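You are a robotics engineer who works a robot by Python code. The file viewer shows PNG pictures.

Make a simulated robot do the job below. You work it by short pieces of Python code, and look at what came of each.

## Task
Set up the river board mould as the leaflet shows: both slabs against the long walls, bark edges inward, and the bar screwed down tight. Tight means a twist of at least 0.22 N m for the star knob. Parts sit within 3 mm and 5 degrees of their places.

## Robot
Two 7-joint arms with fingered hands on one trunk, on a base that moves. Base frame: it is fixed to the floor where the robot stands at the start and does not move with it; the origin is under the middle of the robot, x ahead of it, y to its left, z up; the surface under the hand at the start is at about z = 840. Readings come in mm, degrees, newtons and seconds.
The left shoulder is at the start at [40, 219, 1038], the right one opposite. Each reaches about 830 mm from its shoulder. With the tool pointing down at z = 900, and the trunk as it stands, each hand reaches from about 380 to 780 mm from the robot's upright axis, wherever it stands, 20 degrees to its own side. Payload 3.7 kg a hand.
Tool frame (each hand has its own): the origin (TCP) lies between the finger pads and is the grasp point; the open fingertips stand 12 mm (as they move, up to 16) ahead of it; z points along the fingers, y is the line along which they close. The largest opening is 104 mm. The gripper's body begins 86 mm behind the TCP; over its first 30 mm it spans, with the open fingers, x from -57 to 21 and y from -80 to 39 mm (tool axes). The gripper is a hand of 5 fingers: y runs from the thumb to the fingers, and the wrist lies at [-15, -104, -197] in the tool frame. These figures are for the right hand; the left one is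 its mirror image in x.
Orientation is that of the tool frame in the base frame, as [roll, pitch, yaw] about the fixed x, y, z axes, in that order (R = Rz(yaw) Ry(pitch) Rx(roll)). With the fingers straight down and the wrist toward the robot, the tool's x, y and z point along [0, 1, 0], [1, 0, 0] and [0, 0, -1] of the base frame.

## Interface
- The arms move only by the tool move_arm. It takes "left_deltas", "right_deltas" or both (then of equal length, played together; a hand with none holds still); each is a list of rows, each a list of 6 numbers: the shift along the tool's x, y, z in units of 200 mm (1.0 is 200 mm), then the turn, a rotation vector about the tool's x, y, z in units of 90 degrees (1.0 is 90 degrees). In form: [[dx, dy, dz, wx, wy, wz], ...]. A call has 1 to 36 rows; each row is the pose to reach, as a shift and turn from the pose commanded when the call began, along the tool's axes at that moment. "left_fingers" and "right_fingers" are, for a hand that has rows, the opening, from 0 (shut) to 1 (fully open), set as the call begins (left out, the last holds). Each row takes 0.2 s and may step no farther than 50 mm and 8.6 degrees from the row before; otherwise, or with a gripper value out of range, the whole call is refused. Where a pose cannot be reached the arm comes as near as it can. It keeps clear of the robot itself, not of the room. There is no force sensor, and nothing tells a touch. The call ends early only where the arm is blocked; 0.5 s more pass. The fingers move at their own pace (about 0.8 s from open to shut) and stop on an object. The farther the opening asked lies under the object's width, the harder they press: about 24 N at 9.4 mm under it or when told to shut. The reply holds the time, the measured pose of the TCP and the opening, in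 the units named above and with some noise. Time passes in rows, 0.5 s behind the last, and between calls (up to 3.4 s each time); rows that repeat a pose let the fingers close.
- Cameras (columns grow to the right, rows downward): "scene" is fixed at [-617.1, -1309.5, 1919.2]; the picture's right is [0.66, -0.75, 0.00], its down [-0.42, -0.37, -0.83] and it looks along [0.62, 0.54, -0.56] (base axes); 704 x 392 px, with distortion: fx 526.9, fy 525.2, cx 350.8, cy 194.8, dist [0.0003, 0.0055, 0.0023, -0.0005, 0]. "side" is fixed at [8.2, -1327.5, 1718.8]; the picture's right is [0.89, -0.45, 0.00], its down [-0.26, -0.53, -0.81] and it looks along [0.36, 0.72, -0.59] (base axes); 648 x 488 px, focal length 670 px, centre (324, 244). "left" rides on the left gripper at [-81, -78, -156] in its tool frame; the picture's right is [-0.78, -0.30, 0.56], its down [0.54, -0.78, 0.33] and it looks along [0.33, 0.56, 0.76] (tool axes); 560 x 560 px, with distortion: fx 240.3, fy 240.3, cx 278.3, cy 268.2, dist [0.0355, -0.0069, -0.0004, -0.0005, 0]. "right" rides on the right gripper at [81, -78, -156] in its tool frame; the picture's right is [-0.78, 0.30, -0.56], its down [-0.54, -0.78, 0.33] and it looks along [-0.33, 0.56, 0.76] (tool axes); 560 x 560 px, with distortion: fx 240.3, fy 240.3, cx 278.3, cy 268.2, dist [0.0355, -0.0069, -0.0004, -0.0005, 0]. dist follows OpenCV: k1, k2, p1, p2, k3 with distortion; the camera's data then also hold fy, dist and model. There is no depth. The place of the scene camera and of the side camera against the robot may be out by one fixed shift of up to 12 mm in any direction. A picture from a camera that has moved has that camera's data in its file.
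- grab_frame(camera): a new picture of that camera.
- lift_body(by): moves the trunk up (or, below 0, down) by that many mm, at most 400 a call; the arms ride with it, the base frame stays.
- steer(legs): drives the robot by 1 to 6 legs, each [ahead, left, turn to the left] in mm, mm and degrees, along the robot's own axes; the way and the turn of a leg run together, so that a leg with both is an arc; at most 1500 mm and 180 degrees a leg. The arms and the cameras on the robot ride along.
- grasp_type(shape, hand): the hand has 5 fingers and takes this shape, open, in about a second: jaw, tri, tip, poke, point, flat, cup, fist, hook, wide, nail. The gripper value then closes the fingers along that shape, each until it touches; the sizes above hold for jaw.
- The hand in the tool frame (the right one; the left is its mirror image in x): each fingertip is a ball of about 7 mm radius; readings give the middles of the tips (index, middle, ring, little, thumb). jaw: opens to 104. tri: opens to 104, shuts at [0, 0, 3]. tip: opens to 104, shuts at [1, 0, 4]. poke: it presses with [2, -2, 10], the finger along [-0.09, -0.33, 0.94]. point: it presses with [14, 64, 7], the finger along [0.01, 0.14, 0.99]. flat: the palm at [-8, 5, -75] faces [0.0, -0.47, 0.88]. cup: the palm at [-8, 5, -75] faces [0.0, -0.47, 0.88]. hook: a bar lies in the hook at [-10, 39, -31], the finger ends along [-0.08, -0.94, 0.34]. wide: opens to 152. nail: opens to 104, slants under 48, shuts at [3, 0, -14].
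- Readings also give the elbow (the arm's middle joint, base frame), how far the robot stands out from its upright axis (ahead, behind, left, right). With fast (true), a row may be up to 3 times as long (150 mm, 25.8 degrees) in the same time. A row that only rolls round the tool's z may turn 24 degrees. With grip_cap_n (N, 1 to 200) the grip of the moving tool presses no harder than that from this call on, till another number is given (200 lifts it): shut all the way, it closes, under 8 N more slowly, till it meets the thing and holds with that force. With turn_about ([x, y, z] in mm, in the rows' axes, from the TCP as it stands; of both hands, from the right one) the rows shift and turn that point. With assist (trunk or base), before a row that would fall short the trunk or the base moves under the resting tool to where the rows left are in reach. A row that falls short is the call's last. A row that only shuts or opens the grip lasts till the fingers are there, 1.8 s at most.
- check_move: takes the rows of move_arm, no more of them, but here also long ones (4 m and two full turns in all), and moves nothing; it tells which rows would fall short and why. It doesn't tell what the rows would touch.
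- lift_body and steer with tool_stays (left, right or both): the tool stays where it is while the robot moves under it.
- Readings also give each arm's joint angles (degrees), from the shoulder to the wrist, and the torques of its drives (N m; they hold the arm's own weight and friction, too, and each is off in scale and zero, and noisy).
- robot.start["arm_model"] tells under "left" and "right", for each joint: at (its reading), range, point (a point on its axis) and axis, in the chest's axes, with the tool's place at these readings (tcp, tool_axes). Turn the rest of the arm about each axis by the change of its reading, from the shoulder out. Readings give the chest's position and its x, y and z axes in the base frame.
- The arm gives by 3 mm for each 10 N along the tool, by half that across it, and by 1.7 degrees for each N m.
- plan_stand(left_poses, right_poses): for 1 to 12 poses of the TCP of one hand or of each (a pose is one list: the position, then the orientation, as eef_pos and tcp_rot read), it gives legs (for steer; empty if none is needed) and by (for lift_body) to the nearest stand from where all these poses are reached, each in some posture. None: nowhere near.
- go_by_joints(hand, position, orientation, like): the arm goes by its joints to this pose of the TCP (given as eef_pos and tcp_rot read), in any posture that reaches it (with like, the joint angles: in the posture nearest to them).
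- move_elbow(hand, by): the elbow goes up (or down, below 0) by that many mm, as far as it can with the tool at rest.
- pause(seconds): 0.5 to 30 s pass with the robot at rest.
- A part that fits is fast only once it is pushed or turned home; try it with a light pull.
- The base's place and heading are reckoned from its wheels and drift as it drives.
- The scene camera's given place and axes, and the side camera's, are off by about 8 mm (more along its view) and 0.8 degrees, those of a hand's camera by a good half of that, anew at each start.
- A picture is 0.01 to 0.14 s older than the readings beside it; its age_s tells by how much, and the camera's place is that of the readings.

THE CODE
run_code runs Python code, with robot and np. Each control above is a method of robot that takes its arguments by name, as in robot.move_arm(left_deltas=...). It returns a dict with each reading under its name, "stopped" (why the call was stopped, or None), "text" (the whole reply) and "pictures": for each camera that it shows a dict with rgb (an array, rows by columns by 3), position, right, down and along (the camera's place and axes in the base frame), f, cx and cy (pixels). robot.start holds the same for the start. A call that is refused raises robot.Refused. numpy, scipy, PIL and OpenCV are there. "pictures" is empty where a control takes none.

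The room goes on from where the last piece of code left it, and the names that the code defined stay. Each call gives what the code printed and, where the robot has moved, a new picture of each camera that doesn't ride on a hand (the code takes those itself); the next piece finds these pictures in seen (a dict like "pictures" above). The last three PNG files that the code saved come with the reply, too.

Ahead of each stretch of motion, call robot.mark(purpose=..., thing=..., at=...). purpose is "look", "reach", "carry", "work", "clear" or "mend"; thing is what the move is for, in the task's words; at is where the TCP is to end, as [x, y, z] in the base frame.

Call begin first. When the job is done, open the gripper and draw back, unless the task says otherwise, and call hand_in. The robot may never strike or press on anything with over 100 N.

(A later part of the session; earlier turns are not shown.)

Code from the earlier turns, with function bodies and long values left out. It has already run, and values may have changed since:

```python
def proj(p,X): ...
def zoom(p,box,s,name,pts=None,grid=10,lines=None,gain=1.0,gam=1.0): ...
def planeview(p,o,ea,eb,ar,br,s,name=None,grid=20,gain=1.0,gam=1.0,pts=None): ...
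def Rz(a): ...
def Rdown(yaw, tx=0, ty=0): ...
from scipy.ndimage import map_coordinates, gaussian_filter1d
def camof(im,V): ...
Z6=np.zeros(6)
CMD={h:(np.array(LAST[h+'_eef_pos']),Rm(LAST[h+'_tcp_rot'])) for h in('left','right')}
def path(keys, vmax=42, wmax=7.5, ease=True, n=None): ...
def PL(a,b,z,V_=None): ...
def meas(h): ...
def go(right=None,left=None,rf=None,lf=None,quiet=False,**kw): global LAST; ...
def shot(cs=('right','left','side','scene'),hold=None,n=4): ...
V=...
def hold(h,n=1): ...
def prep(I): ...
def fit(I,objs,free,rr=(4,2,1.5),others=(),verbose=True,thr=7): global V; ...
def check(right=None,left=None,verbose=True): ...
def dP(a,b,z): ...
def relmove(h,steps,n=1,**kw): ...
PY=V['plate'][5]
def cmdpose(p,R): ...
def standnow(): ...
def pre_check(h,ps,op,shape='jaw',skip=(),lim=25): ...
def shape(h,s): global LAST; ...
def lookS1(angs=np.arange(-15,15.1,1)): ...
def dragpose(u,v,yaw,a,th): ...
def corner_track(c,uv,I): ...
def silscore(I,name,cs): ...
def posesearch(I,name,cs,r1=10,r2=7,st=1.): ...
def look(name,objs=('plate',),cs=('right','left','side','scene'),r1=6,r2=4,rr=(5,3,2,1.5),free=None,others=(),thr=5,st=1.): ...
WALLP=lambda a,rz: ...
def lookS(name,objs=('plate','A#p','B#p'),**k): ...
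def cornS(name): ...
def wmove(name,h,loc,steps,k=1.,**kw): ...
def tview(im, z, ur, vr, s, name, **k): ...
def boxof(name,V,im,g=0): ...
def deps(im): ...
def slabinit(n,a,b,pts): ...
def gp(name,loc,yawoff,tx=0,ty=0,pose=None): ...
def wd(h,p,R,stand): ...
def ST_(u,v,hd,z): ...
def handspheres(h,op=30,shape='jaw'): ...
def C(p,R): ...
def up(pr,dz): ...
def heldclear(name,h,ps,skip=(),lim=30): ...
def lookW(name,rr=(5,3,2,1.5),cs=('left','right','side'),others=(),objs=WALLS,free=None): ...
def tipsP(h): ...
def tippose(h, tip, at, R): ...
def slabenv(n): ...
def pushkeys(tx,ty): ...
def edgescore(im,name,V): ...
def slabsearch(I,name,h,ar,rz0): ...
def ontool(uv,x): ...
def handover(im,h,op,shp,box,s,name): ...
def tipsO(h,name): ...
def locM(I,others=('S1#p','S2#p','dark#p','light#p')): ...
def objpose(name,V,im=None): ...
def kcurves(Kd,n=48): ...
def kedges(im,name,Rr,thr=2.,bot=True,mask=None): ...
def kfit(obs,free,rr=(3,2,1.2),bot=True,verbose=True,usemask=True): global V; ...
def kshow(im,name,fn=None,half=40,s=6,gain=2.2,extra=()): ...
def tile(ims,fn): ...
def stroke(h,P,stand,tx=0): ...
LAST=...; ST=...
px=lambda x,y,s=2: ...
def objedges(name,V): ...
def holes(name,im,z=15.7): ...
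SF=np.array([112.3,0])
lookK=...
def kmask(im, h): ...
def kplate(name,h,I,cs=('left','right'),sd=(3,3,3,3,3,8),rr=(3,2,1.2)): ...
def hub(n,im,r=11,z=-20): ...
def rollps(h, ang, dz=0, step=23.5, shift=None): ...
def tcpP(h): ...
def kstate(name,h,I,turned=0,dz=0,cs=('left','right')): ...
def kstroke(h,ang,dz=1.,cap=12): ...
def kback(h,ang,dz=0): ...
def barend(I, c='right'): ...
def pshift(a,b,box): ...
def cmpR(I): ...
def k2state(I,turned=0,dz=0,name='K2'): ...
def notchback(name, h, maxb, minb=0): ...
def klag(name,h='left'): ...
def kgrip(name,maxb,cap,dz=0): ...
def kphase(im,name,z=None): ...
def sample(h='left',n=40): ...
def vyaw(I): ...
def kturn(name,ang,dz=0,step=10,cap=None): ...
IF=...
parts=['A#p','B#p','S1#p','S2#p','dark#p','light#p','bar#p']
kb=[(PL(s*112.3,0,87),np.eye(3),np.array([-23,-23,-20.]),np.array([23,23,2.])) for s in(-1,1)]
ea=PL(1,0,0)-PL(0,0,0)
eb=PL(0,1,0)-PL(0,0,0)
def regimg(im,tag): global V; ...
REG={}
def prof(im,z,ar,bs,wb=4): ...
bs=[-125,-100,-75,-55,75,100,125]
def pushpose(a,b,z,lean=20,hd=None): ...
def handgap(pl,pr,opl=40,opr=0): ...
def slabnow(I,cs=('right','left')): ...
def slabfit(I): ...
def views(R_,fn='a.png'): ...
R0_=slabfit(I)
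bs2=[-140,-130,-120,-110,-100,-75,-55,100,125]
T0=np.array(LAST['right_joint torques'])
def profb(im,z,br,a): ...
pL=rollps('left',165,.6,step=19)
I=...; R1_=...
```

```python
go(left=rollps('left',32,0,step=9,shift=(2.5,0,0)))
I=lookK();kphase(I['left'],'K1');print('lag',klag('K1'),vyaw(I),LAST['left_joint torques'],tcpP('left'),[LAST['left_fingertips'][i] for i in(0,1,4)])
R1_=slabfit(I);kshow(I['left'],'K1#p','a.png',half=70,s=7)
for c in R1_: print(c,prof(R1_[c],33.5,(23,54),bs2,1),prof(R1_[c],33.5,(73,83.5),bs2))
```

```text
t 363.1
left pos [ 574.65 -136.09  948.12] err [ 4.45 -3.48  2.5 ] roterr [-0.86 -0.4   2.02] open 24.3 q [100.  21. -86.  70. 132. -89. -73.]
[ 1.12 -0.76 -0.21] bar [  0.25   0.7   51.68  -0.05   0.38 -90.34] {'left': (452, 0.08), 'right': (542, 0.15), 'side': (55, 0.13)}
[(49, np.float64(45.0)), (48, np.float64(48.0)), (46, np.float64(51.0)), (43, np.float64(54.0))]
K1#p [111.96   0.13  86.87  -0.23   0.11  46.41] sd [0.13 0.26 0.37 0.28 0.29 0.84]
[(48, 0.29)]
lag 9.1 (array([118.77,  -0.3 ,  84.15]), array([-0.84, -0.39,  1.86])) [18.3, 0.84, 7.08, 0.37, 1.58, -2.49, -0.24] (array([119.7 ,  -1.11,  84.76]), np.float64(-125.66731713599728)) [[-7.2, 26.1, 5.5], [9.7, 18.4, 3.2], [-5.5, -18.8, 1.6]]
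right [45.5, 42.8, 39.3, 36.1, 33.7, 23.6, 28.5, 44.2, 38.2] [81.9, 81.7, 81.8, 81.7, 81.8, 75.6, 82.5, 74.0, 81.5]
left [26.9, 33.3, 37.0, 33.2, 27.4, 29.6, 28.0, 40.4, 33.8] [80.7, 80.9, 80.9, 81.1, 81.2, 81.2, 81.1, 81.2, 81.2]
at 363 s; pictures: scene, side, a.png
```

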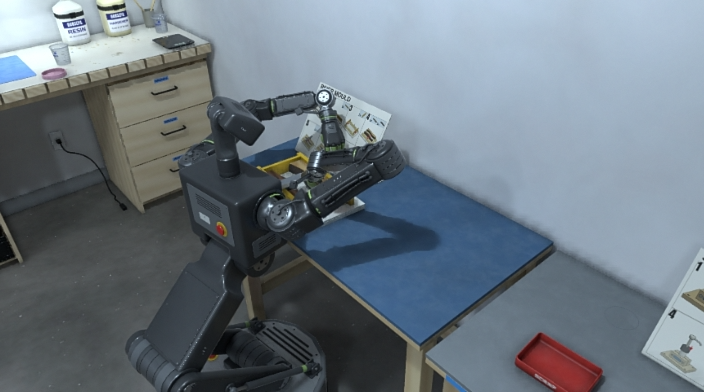

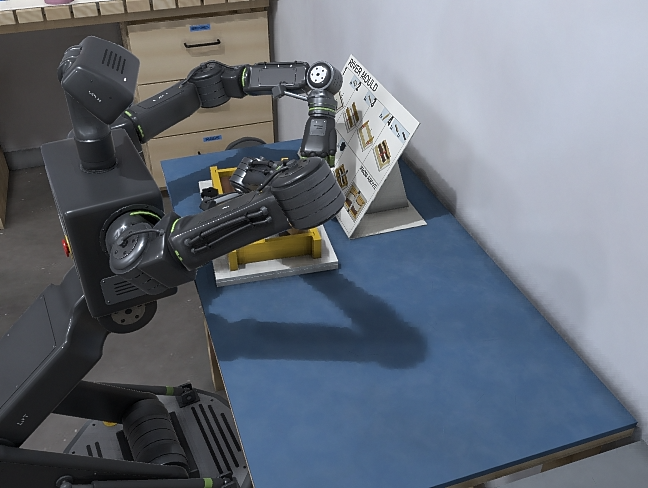

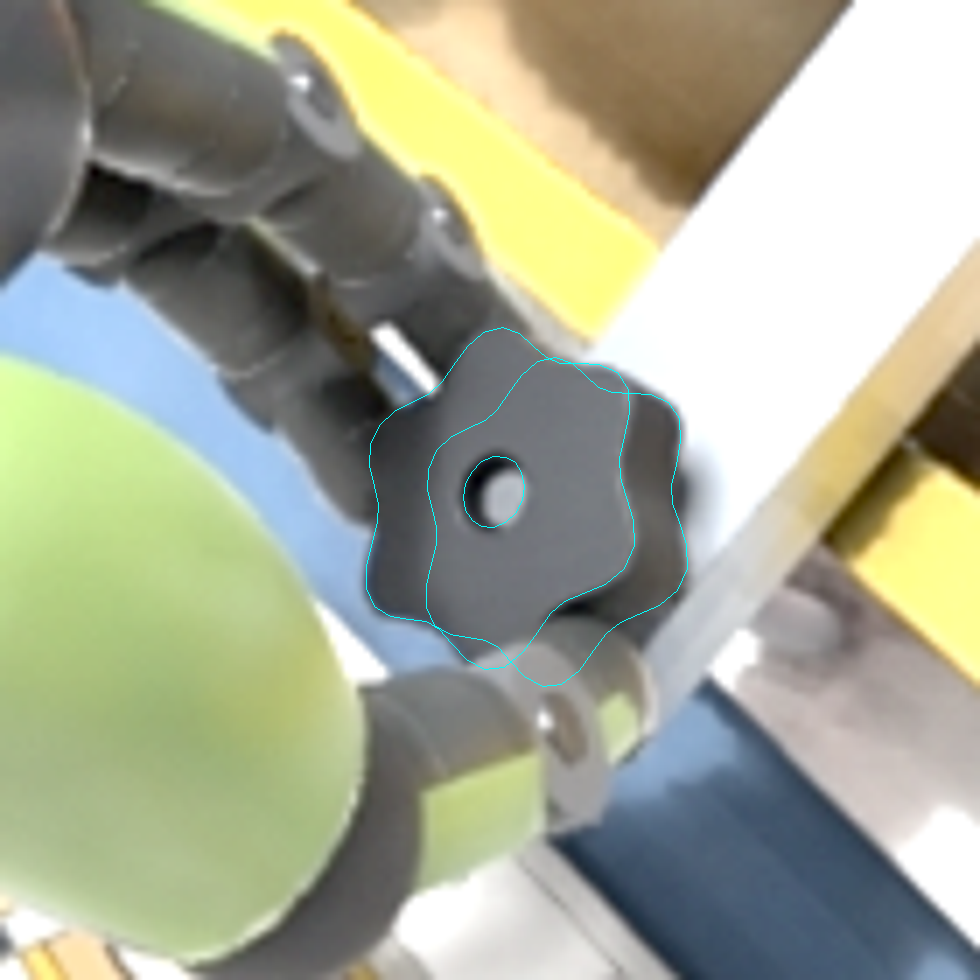

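```python
robot.mark(purpose='clear',thing='star knob and light slab',at=[float(x) for x in PL(30,190,190)])
q7=LAST['left_joint torques'][6];e0=vyaw(I)[1]
p0=CMD['right'];pR=path([p0,(p0[0]+Rz(-V[ST][2])@dP(-13,-5,4),p0[1]),pushpose(6,-82,50)],vmax=18)
pre_check('right',pR,0,'tri',lim=12);print(len(pR))
if check(left=hold('left',len(pR)),right=pR):
    go(left=hold('left',len(pR)),right=pR,lf=60)
    I=lookK();kphase(I['left'],'K1');print('release: yaw',e0,vyaw(I)[1],'q7',q7,LAST['left_joint torques'][6])
    R1_=slabfit(I)
    for c in R1_: print(c,prof(R1_[c],33.5,(23,54),bs2,1),prof(R1_[c],33.5,(73,83.5),bs2))
    p0=CMD['left'];pL=path([p0,up(p0,40),C(PL(85,70,160),Rdown(PY-100)),C(PL(30,190,190),Rdown(PY-85))])
    pR=path([CMD['right'],pushpose(0,-105,100),C(PL(10,-275,160),Rdown(PY+66))],n=len(pL))
    pre_check('left',pL,60,'tri',lim=15);pre_check('right',pR,48,'tri',lim=25)
    gaps=[handgap(pL[min(i,len(pL)-1)],pR[min(i,len(pR)-1)],60,48)[0] for i in range(max(len(pL),len(pR)))];print(gaps)
    if min(gaps)>20 and check(left=pL,right=pR):
        go(left=pL,right=pR,rf=48)
        IG=prep(shot(n=8));zoom(IG['left'],(0,0,560,560),2,'a.png',grid=0,gain=1.2,gam=.85);zoom(IG['right'],(0,0,560,560),2,'b.png',grid=0,gain=1.2,gam=.85)
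```

```text
right 3 rows; ik 0.0 [ 133.   37. -116.  140.   75.  -39.   32.] {'plate': (11.8, 'index', 0)}
3
every row is in reach
t 364.9
right pos [ 438.29 -193.22  913.85] err [ 2.69  1.32 -0.54] roterr [-0.01 -0.01  0.17] open 0.1 q [ 132.   37. -115.  140.   75.  -40.   32.]
left pos [ 568.8  -133.23  945.75] err [-1.4  -0.62  0.13] roterr [-0.06 -0.11 -0.06] open 60.6 q [ 99.  21. -86.  71. 132. -90. -74.]
[ 2.45 -0.57 -0.21] bar [  0.34   0.29  51.5   -0.08   0.38 -90.29] {'left': (466, 0.06), 'right': (477, 0.13), 'side': (54, 0.12)}
[(75, np.float64(45.0)), (74, np.float64(42.0)), (71, np.float64(48.0)), (68, np.float64(51.0))]
K1#p [112.13   0.15  87.19  -0.21  -0.03  46.55] sd [0.11 0.22 0.33 0.27 0.28 0.56]
[(71, 0.19)]
release: yaw [-0.84 -0.39  1.86] [-0.05 -0.11 -0.25] q7 -0.24 0.18
right [44.9, 41.9, 38.8, 35.5, 33.2, 52.0, 48.7, 44.1, 36.4] [81.1, 80.9, 81.0, 81.0, 81.0, 82.6, 74.1, 74.3, 74.1]
left [45.0, 26.5, 37.5, 35.5, 31.7, 28.6, 28.0, 40.4, 33.8] [81.1, 79.0, 81.5, 82.5, 82.7, 81.1, 81.6, 81.5, 81.4]
left 8 rows; ik 0.0 [113.  54. -83.  85. 135. -96. -54.] {'K1': (8.1, 'index', 0)}
right 8 rows; ik 0.0 [ 153.   78. -113.  131.  123.  -73.    3.] {'S2': (24.1, 'thumb', 0)}
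[np.float64(49.4), np.float64(62.5), np.float64(96.3), np.float64(137.3), np.float64(195.7), np.float64(262.2), np.float64(317.2), np.float64(345.7)]
every row is in reach
t 367.2
right pos [ 408.42 -377.73 1023.37] err [2.93 1.2  0.01] roterr [-0.06  0.06  0.  ] open 48.7 q [ 150.   78. -111.  131.  122.  -74.    4.]
left pos [ 525.08   70.43 1052.01] err [-3.25  0.42 -1.35] roterr [ 0.13 -0.09 -0.  ] open 60.6 q [113.  55. -83.  86. 135. -96. -54.]
at 367 s; pictures: scene, side, a.png, b.png
```

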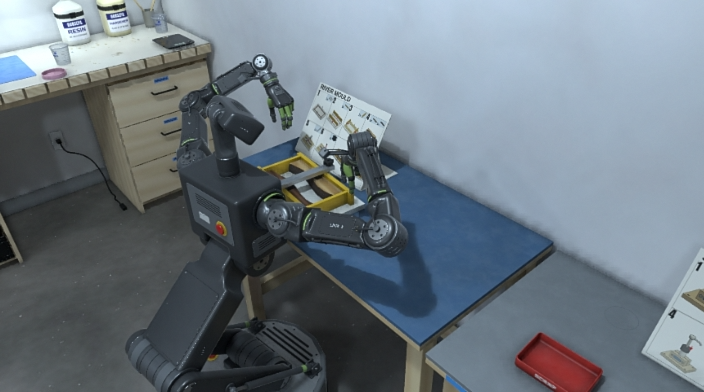

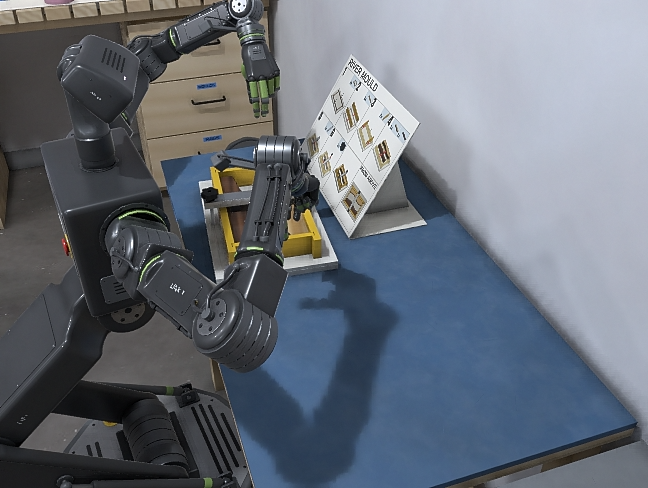

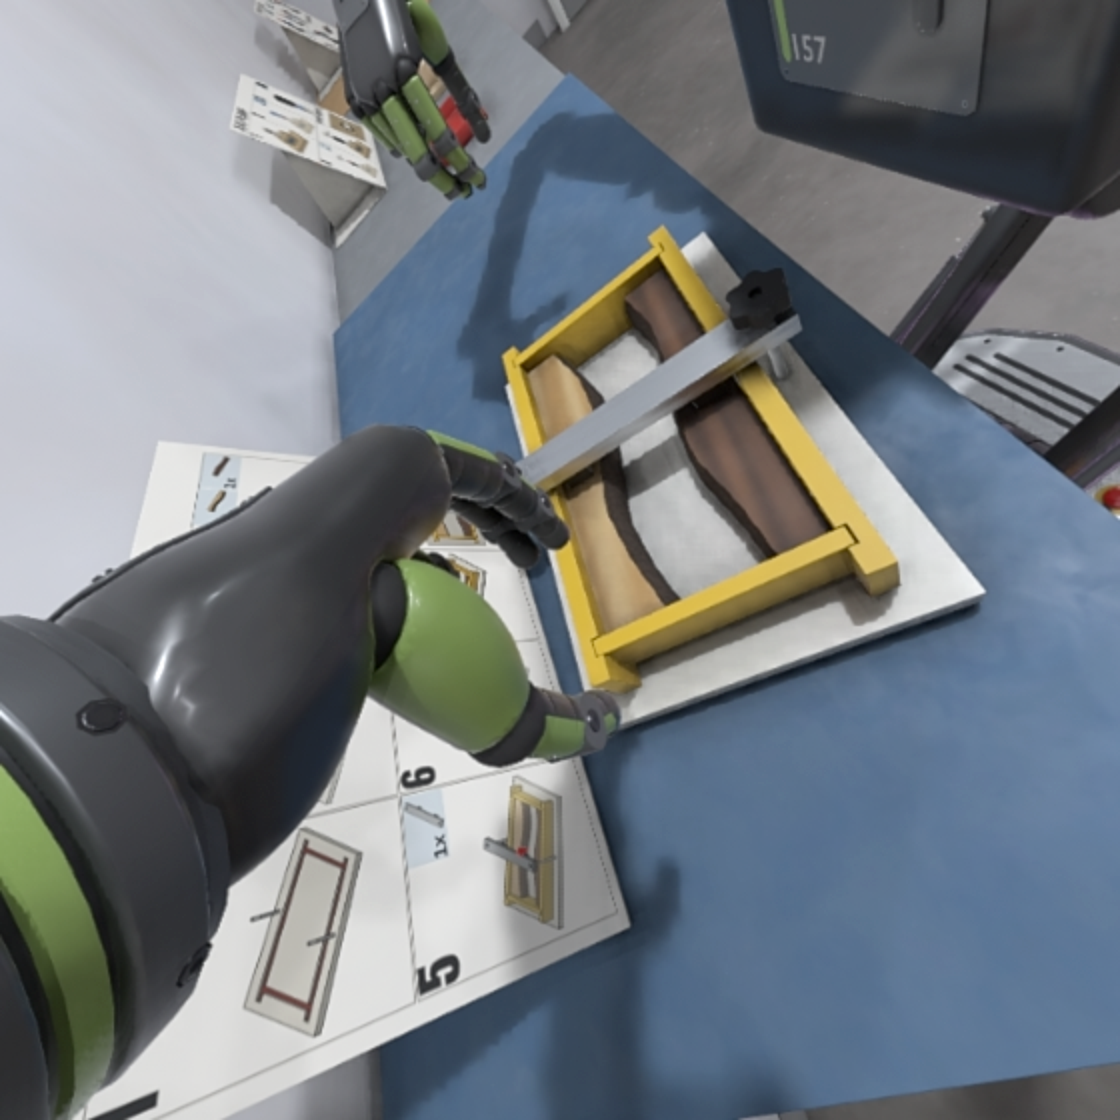

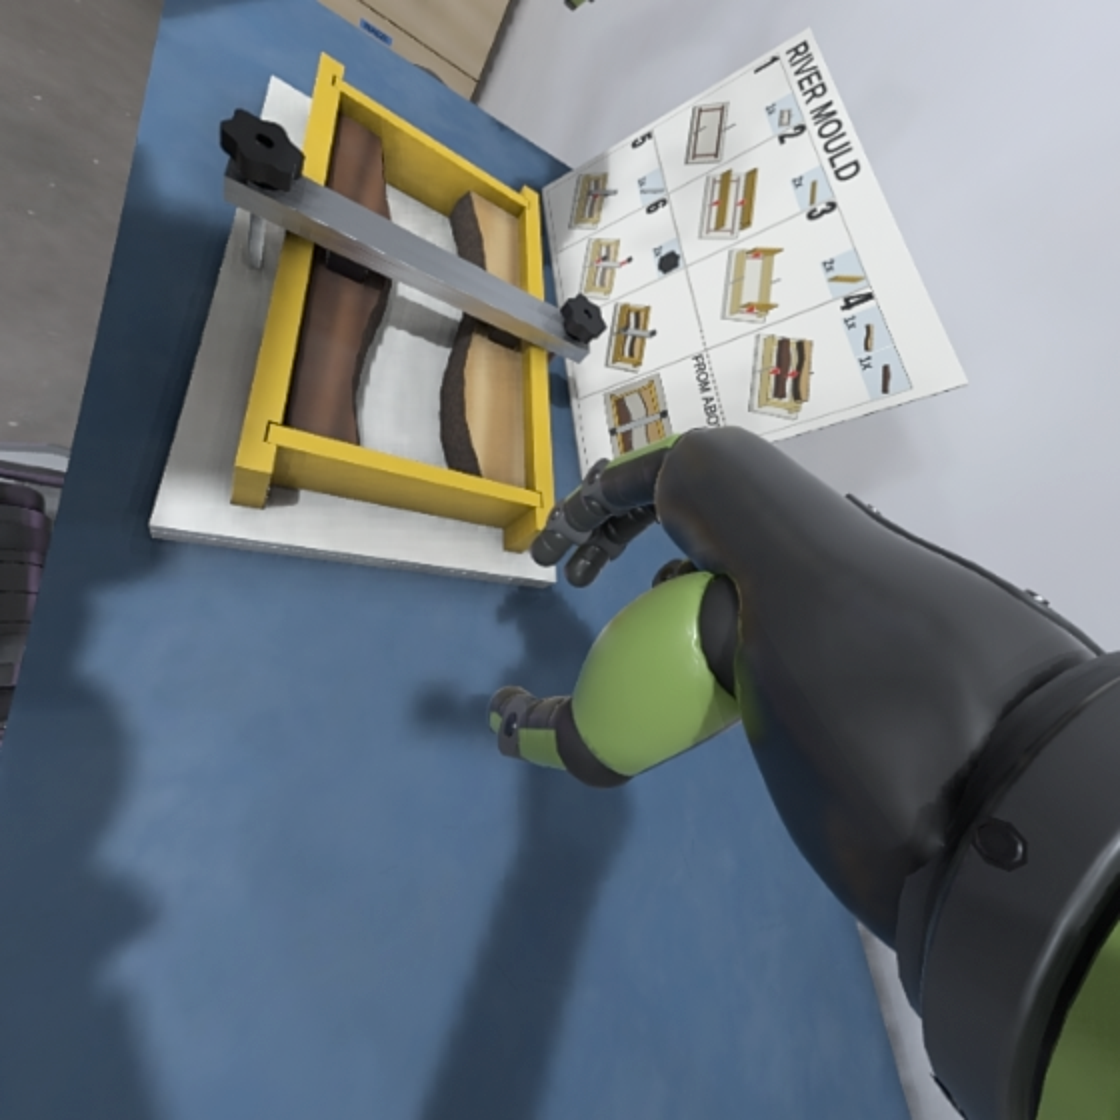

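```python
def final(I,tag):
    global V
    V['dark#p']=np.array([-80.7,.7,0,0,0,180.]);V['light#p']=np.array([81,1.5,0,0,0,0.])
    R_={c:regimg(I[c],tag+c) for c in('right','left')}
    for c in R_:
        print(c,'light bark',prof(R_[c],33.5,(23,54),bs,1),'straight',prof(R_[c],33.5,(73,83.5),bs),'dark',prof(R_[c],33.5,(-56,-18),bs,1))
    print('light ends',profb(R_['left'],33.5,(-156,-144),58),profb(R_['right'],33.5,(144,158),55),'dark ends',profb(R_['left'],33.5,(-156,-144),-60),profb(R_['right'],33.5,(144,158),-62))
    for im in R_.values(): im['occ']=im['occ']+kb;im['kmask']=im['mask']
    fr={n:(None,[1.5,1.5,1.5,1,1,1]) for n in parts};fr['dark#p']=fr['light#p']=(None,[2,2,.2,.05,.05,1])
    fit(R_,['plate']+parts,fr,rr=(2,1.5,1.2),thr=4,verbose=False)
    for n in parts: print(n,V[n].round(2))
    kfit([(R_['left'],'K2#p'),(R_['right'],'K2#p')],{'K2#p':[1,1,2,2,2,6]});kfit([(R_['right'],'K1#p')],{'K1#p':[.3,.3,2,1,1,6]})
    return R_
RG=final(IG,'IG')
LAST=robot.pause(seconds=6)
IH=prep(shot(n=8));RH=final(IH,'IH')
tile([planeview(camof(R_[c],V),PL(0,0,33.5),ea,eb,(-110,110),(-180,180),2.5,None,grid=10,gain=1.3,gam=.85) for R_,c in((RH,'right'),(RH,'left'))],'a.png')
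zoom(IH['right'],(100,20,320,290),4,'b.png',grid=0,gain=1.4,gam=.8)
```

```text
right light bark [40.5, 33.3, 30.0, 29.3, 46.7, 43.5, 37.1] straight [80.5, 80.9, 80.7, 80.9, 81.1, 74.0, 80.3] dark [-40.5, -38.7, -36.0, -31.1, -35.4, -39.6, -45.1]
left light bark [40.2, 32.5, 30.1, 29.7, 32.5, 29.8, 25.3] straight [81.5, 80.9, 81.5, 80.8, 81.4, 81.2, 74.3] dark [-42.2, -29.1, -34.6, -37.6, -21.5, -26.4, -31.9]
light ends -149.1 151.9 dark ends -150.4 149.1
A#p [-88.05   0.31  -7.5    0.01   0.67 179.99]
B#p [89.82 -1.77 -7.71  0.19 -0.96  0.1 ]
S1#p [ -0.01 158.99  -7.07   0.17   2.27 -89.91]
S2#p [  -0.   -157.63   -6.98   -0.19    1.12   89.91]
dark#p [-81.01   0.95   0.03   0.    -0.02 179.94]
light#p [81.04  1.64  0.    0.   -0.01  0.01]
bar#p [  0.05   0.31  52.03   0.13   0.1  -90.24]
K2#p [-112.32    0.01   87.39   -0.11    0.33   14.42] sd [0.09 0.11 0.09 0.41 0.49 0.62]
[(59, 0.1), (77, 0.18)]
K1#p [111.88   0.34  87.35  -0.58  -0.17  44.75] sd [0.21 0.27 0.23 0.7  0.57 1.5 ]
[(75, 0.16)]
right light bark [40.3, 33.3, 30.0, 29.3, 47.0, 43.4, 37.3] straight [80.5, 80.8, 80.7, 80.7, 81.2, 74.1, 80.3] dark [-40.5, -38.7, -36.1, -31.2, -35.3, -39.4, -45.0]
left light bark [39.9, 32.4, 30.2, 29.6, 32.5, 29.7, 25.1] straight [81.2, 81.0, 81.4, 80.9, 81.3, 81.0, 74.2] dark [-42.3, -29.3, -34.4, -37.2, -21.5, -26.3, -32.0]
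light ends -149.3 152.1 dark ends -150.3 149.7
A#p [-87.88   0.37  -7.45  -0.     0.84 180.  ]
B#p [90.03 -1.84 -7.45  0.22 -1.35  0.1 ]
S1#p [ -0.01 159.23  -7.     0.17   2.51 -89.93]
S2#p [  -0.   -157.85   -6.93   -0.23    1.31   89.88]
dark#p [-80.99   0.58   0.05   0.    -0.02 179.94]
light#p [81.02  1.52  0.03  0.   -0.01  0.01]
bar#p [ -0.03   0.3   52.05   0.15   0.2  -90.29]
K2#p [-112.34    0.13   87.36   -0.16    0.22   14.27] sd [0.09 0.11 0.09 0.41 0.5  0.62]
[(61, 0.14), (76, 0.16)]
K1#p [111.8    0.42  87.31  -0.7   -0.41  44.32] sd [0.21 0.27 0.23 0.71 0.58 1.49]
[(75, 0.19)]
at 373 s; pictures: scene, side, a.png, b.png
```

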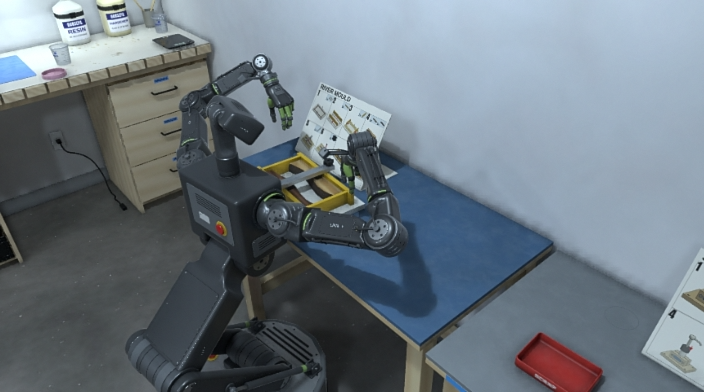

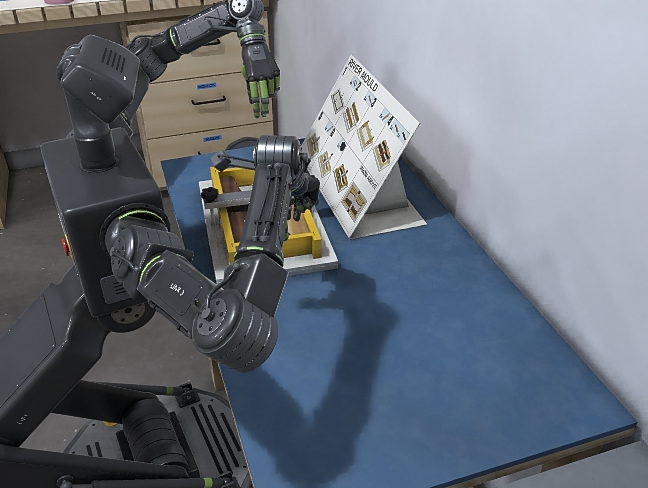

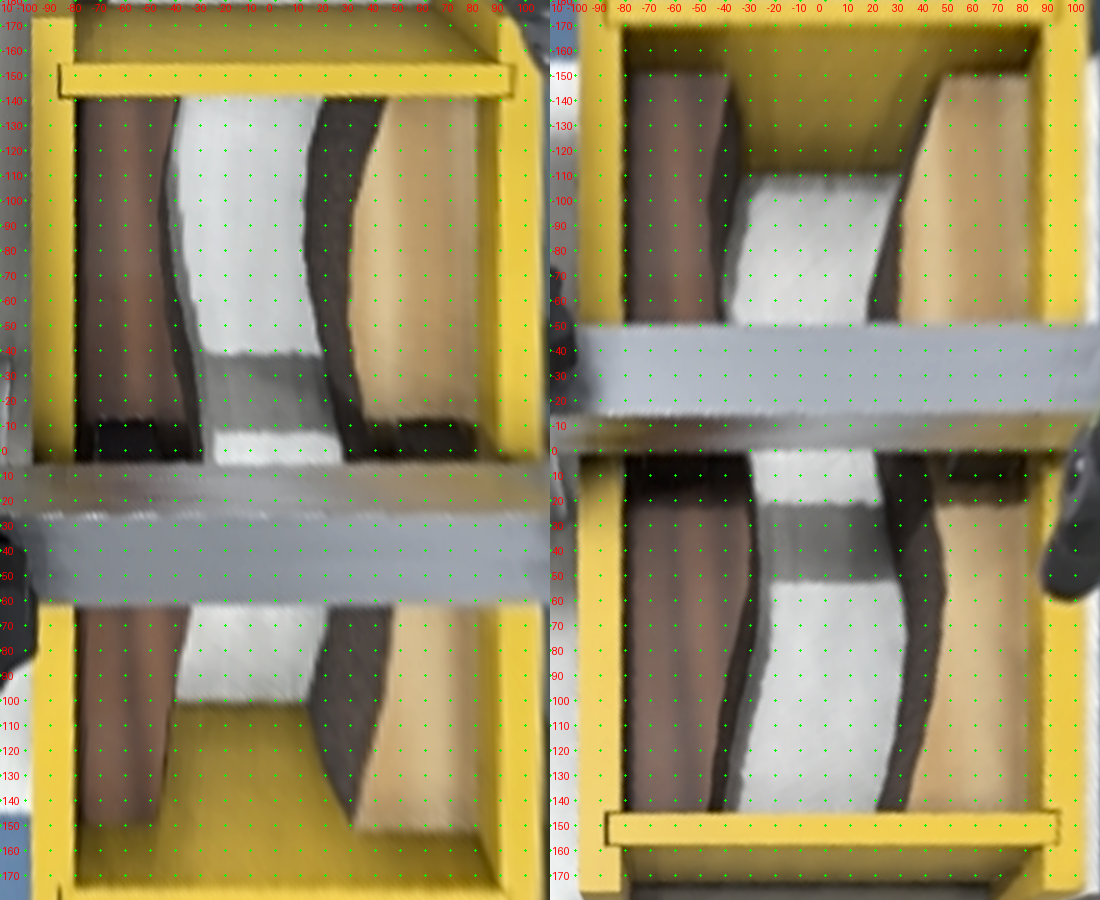

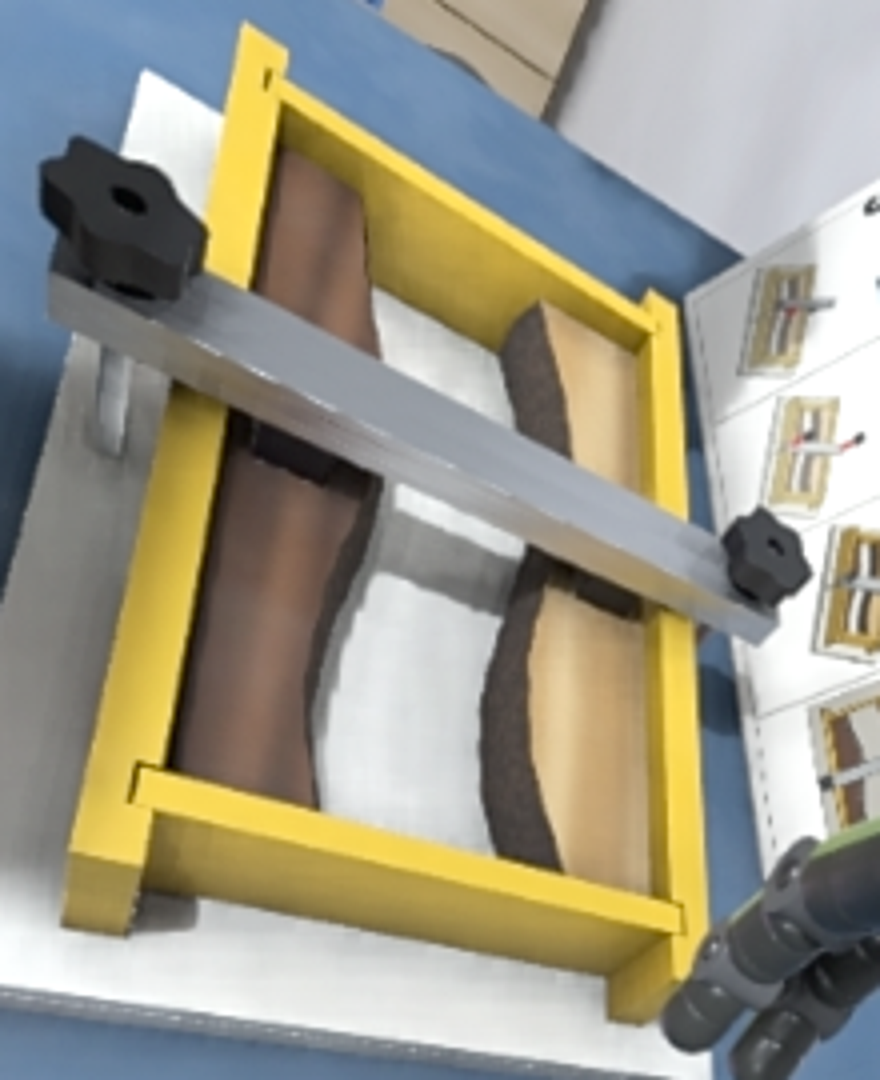

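```python
V['A#p']=np.array([-88.1,0,-7.5,0,0,180.]);V['B#p']=np.array([88.1,0,-7.5,0,0,0.])
V['S1#p']=np.array([0,156.5,-7.4,0,0,-90.]);V['S2#p']=np.array([0,-156.5,-7.4,0,0,90.])
def regplate(im,tag):
    im=dict(im); im['jit']='jr'+tag; V['jr'+tag]=np.zeros(6)
    fit({'x':im},['plate','A#p'],{'jr'+tag:(Z6,[3,3,3,.3,.3,.3])},rr=(5,3,2,1.5),others=['B#p','S1#p','S2#p','dark#p','light#p','bar#p'],thr=5,verbose=False);return im
ims=[]
for nm_,D_ in(('IF',IF),('IH',IH)):
    for c in('left','right'):
        im_=regplate(D_[c],'w'+nm_+c)
        def pb(br,a,z=47.3):
            q=camof(im_,V); b=np.arange(br[0],br[1],.1);P_=[]
            for aa in np.linspace(a-4,a+4,9):
                X=PL(aa,0,z)+b[:,None]*eb; uv=proj(q,X)
                P_.append(np.stack([map_coordinates(im_['rgb'][...,k].astype(float),[uv[:,1],uv[:,0]],order=3,prefilter=False) for k in range(3)],1))
            P_=np.mean(P_,0); g=np.linalg.norm(np.gradient(gaussian_filter1d(P_,4,axis=0),axis=0),axis=1);return round(float(b[np.argmax(g)]),1)
        print(nm_,c,'B ends',pb((-186,-174),88),pb((174,186),88),'A ends',pb((-186,-174),-88),pb((174,186),-88),'S1',pb((146,154),0),pb((159,167),0),'S2',pb((-154,-146),0),pb((-167,-159),0),'B inner/outer',prof(im_,47.3,(77,84),[-110,110]),prof(im_,47.3,(92,100),[-110,110]))
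        ims.append(planeview(camof(im_,V),PL(0,0,47.3),ea,eb,(50,120),(-200,200),2.6,None,grid=10,gain=1.1,gam=1.))
tile(ims,'a.png')
```

```text
IF left B ends -180.5 180.0 A ends -181.0 180.3 S1 150.5 162.0 S2 -150.7 -162.9 B inner/outer [80.6, 80.8] [96.8, 96.9]
IF right B ends -177.5 180.1 A ends -179.3 182.0 S1 150.3 162.9 S2 -150.5 -162.3 B inner/outer [80.3, 80.5] [96.8, 96.2]
IH left B ends -180.8 180.0 A ends -181.1 180.3 S1 150.9 162.4 S2 -150.8 -163.3 B inner/outer [81.3, 81.5] [97.0, 97.4]
IH right B ends -179.3 180.3 A ends -179.4 182.0 S1 150.5 163.2 S2 -150.6 -162.1 B inner/outer [81.2, 80.7] [97.5, 97.5]
at 373 s; pictures: a.png
```

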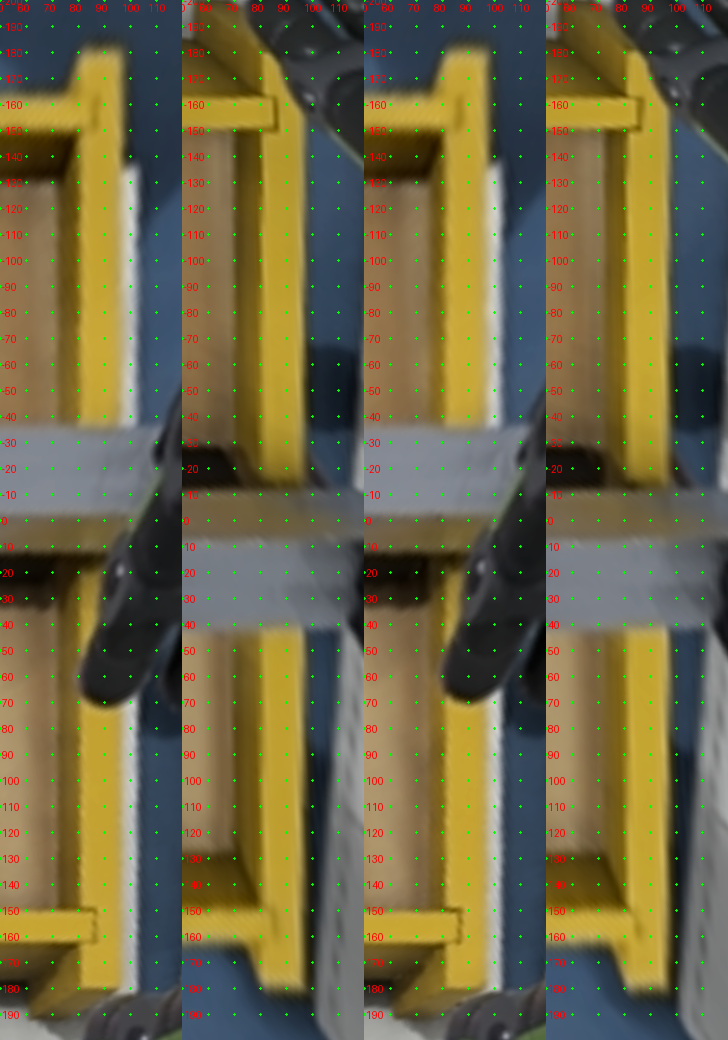

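Request:
hand_in()

```text
Handed in.
```

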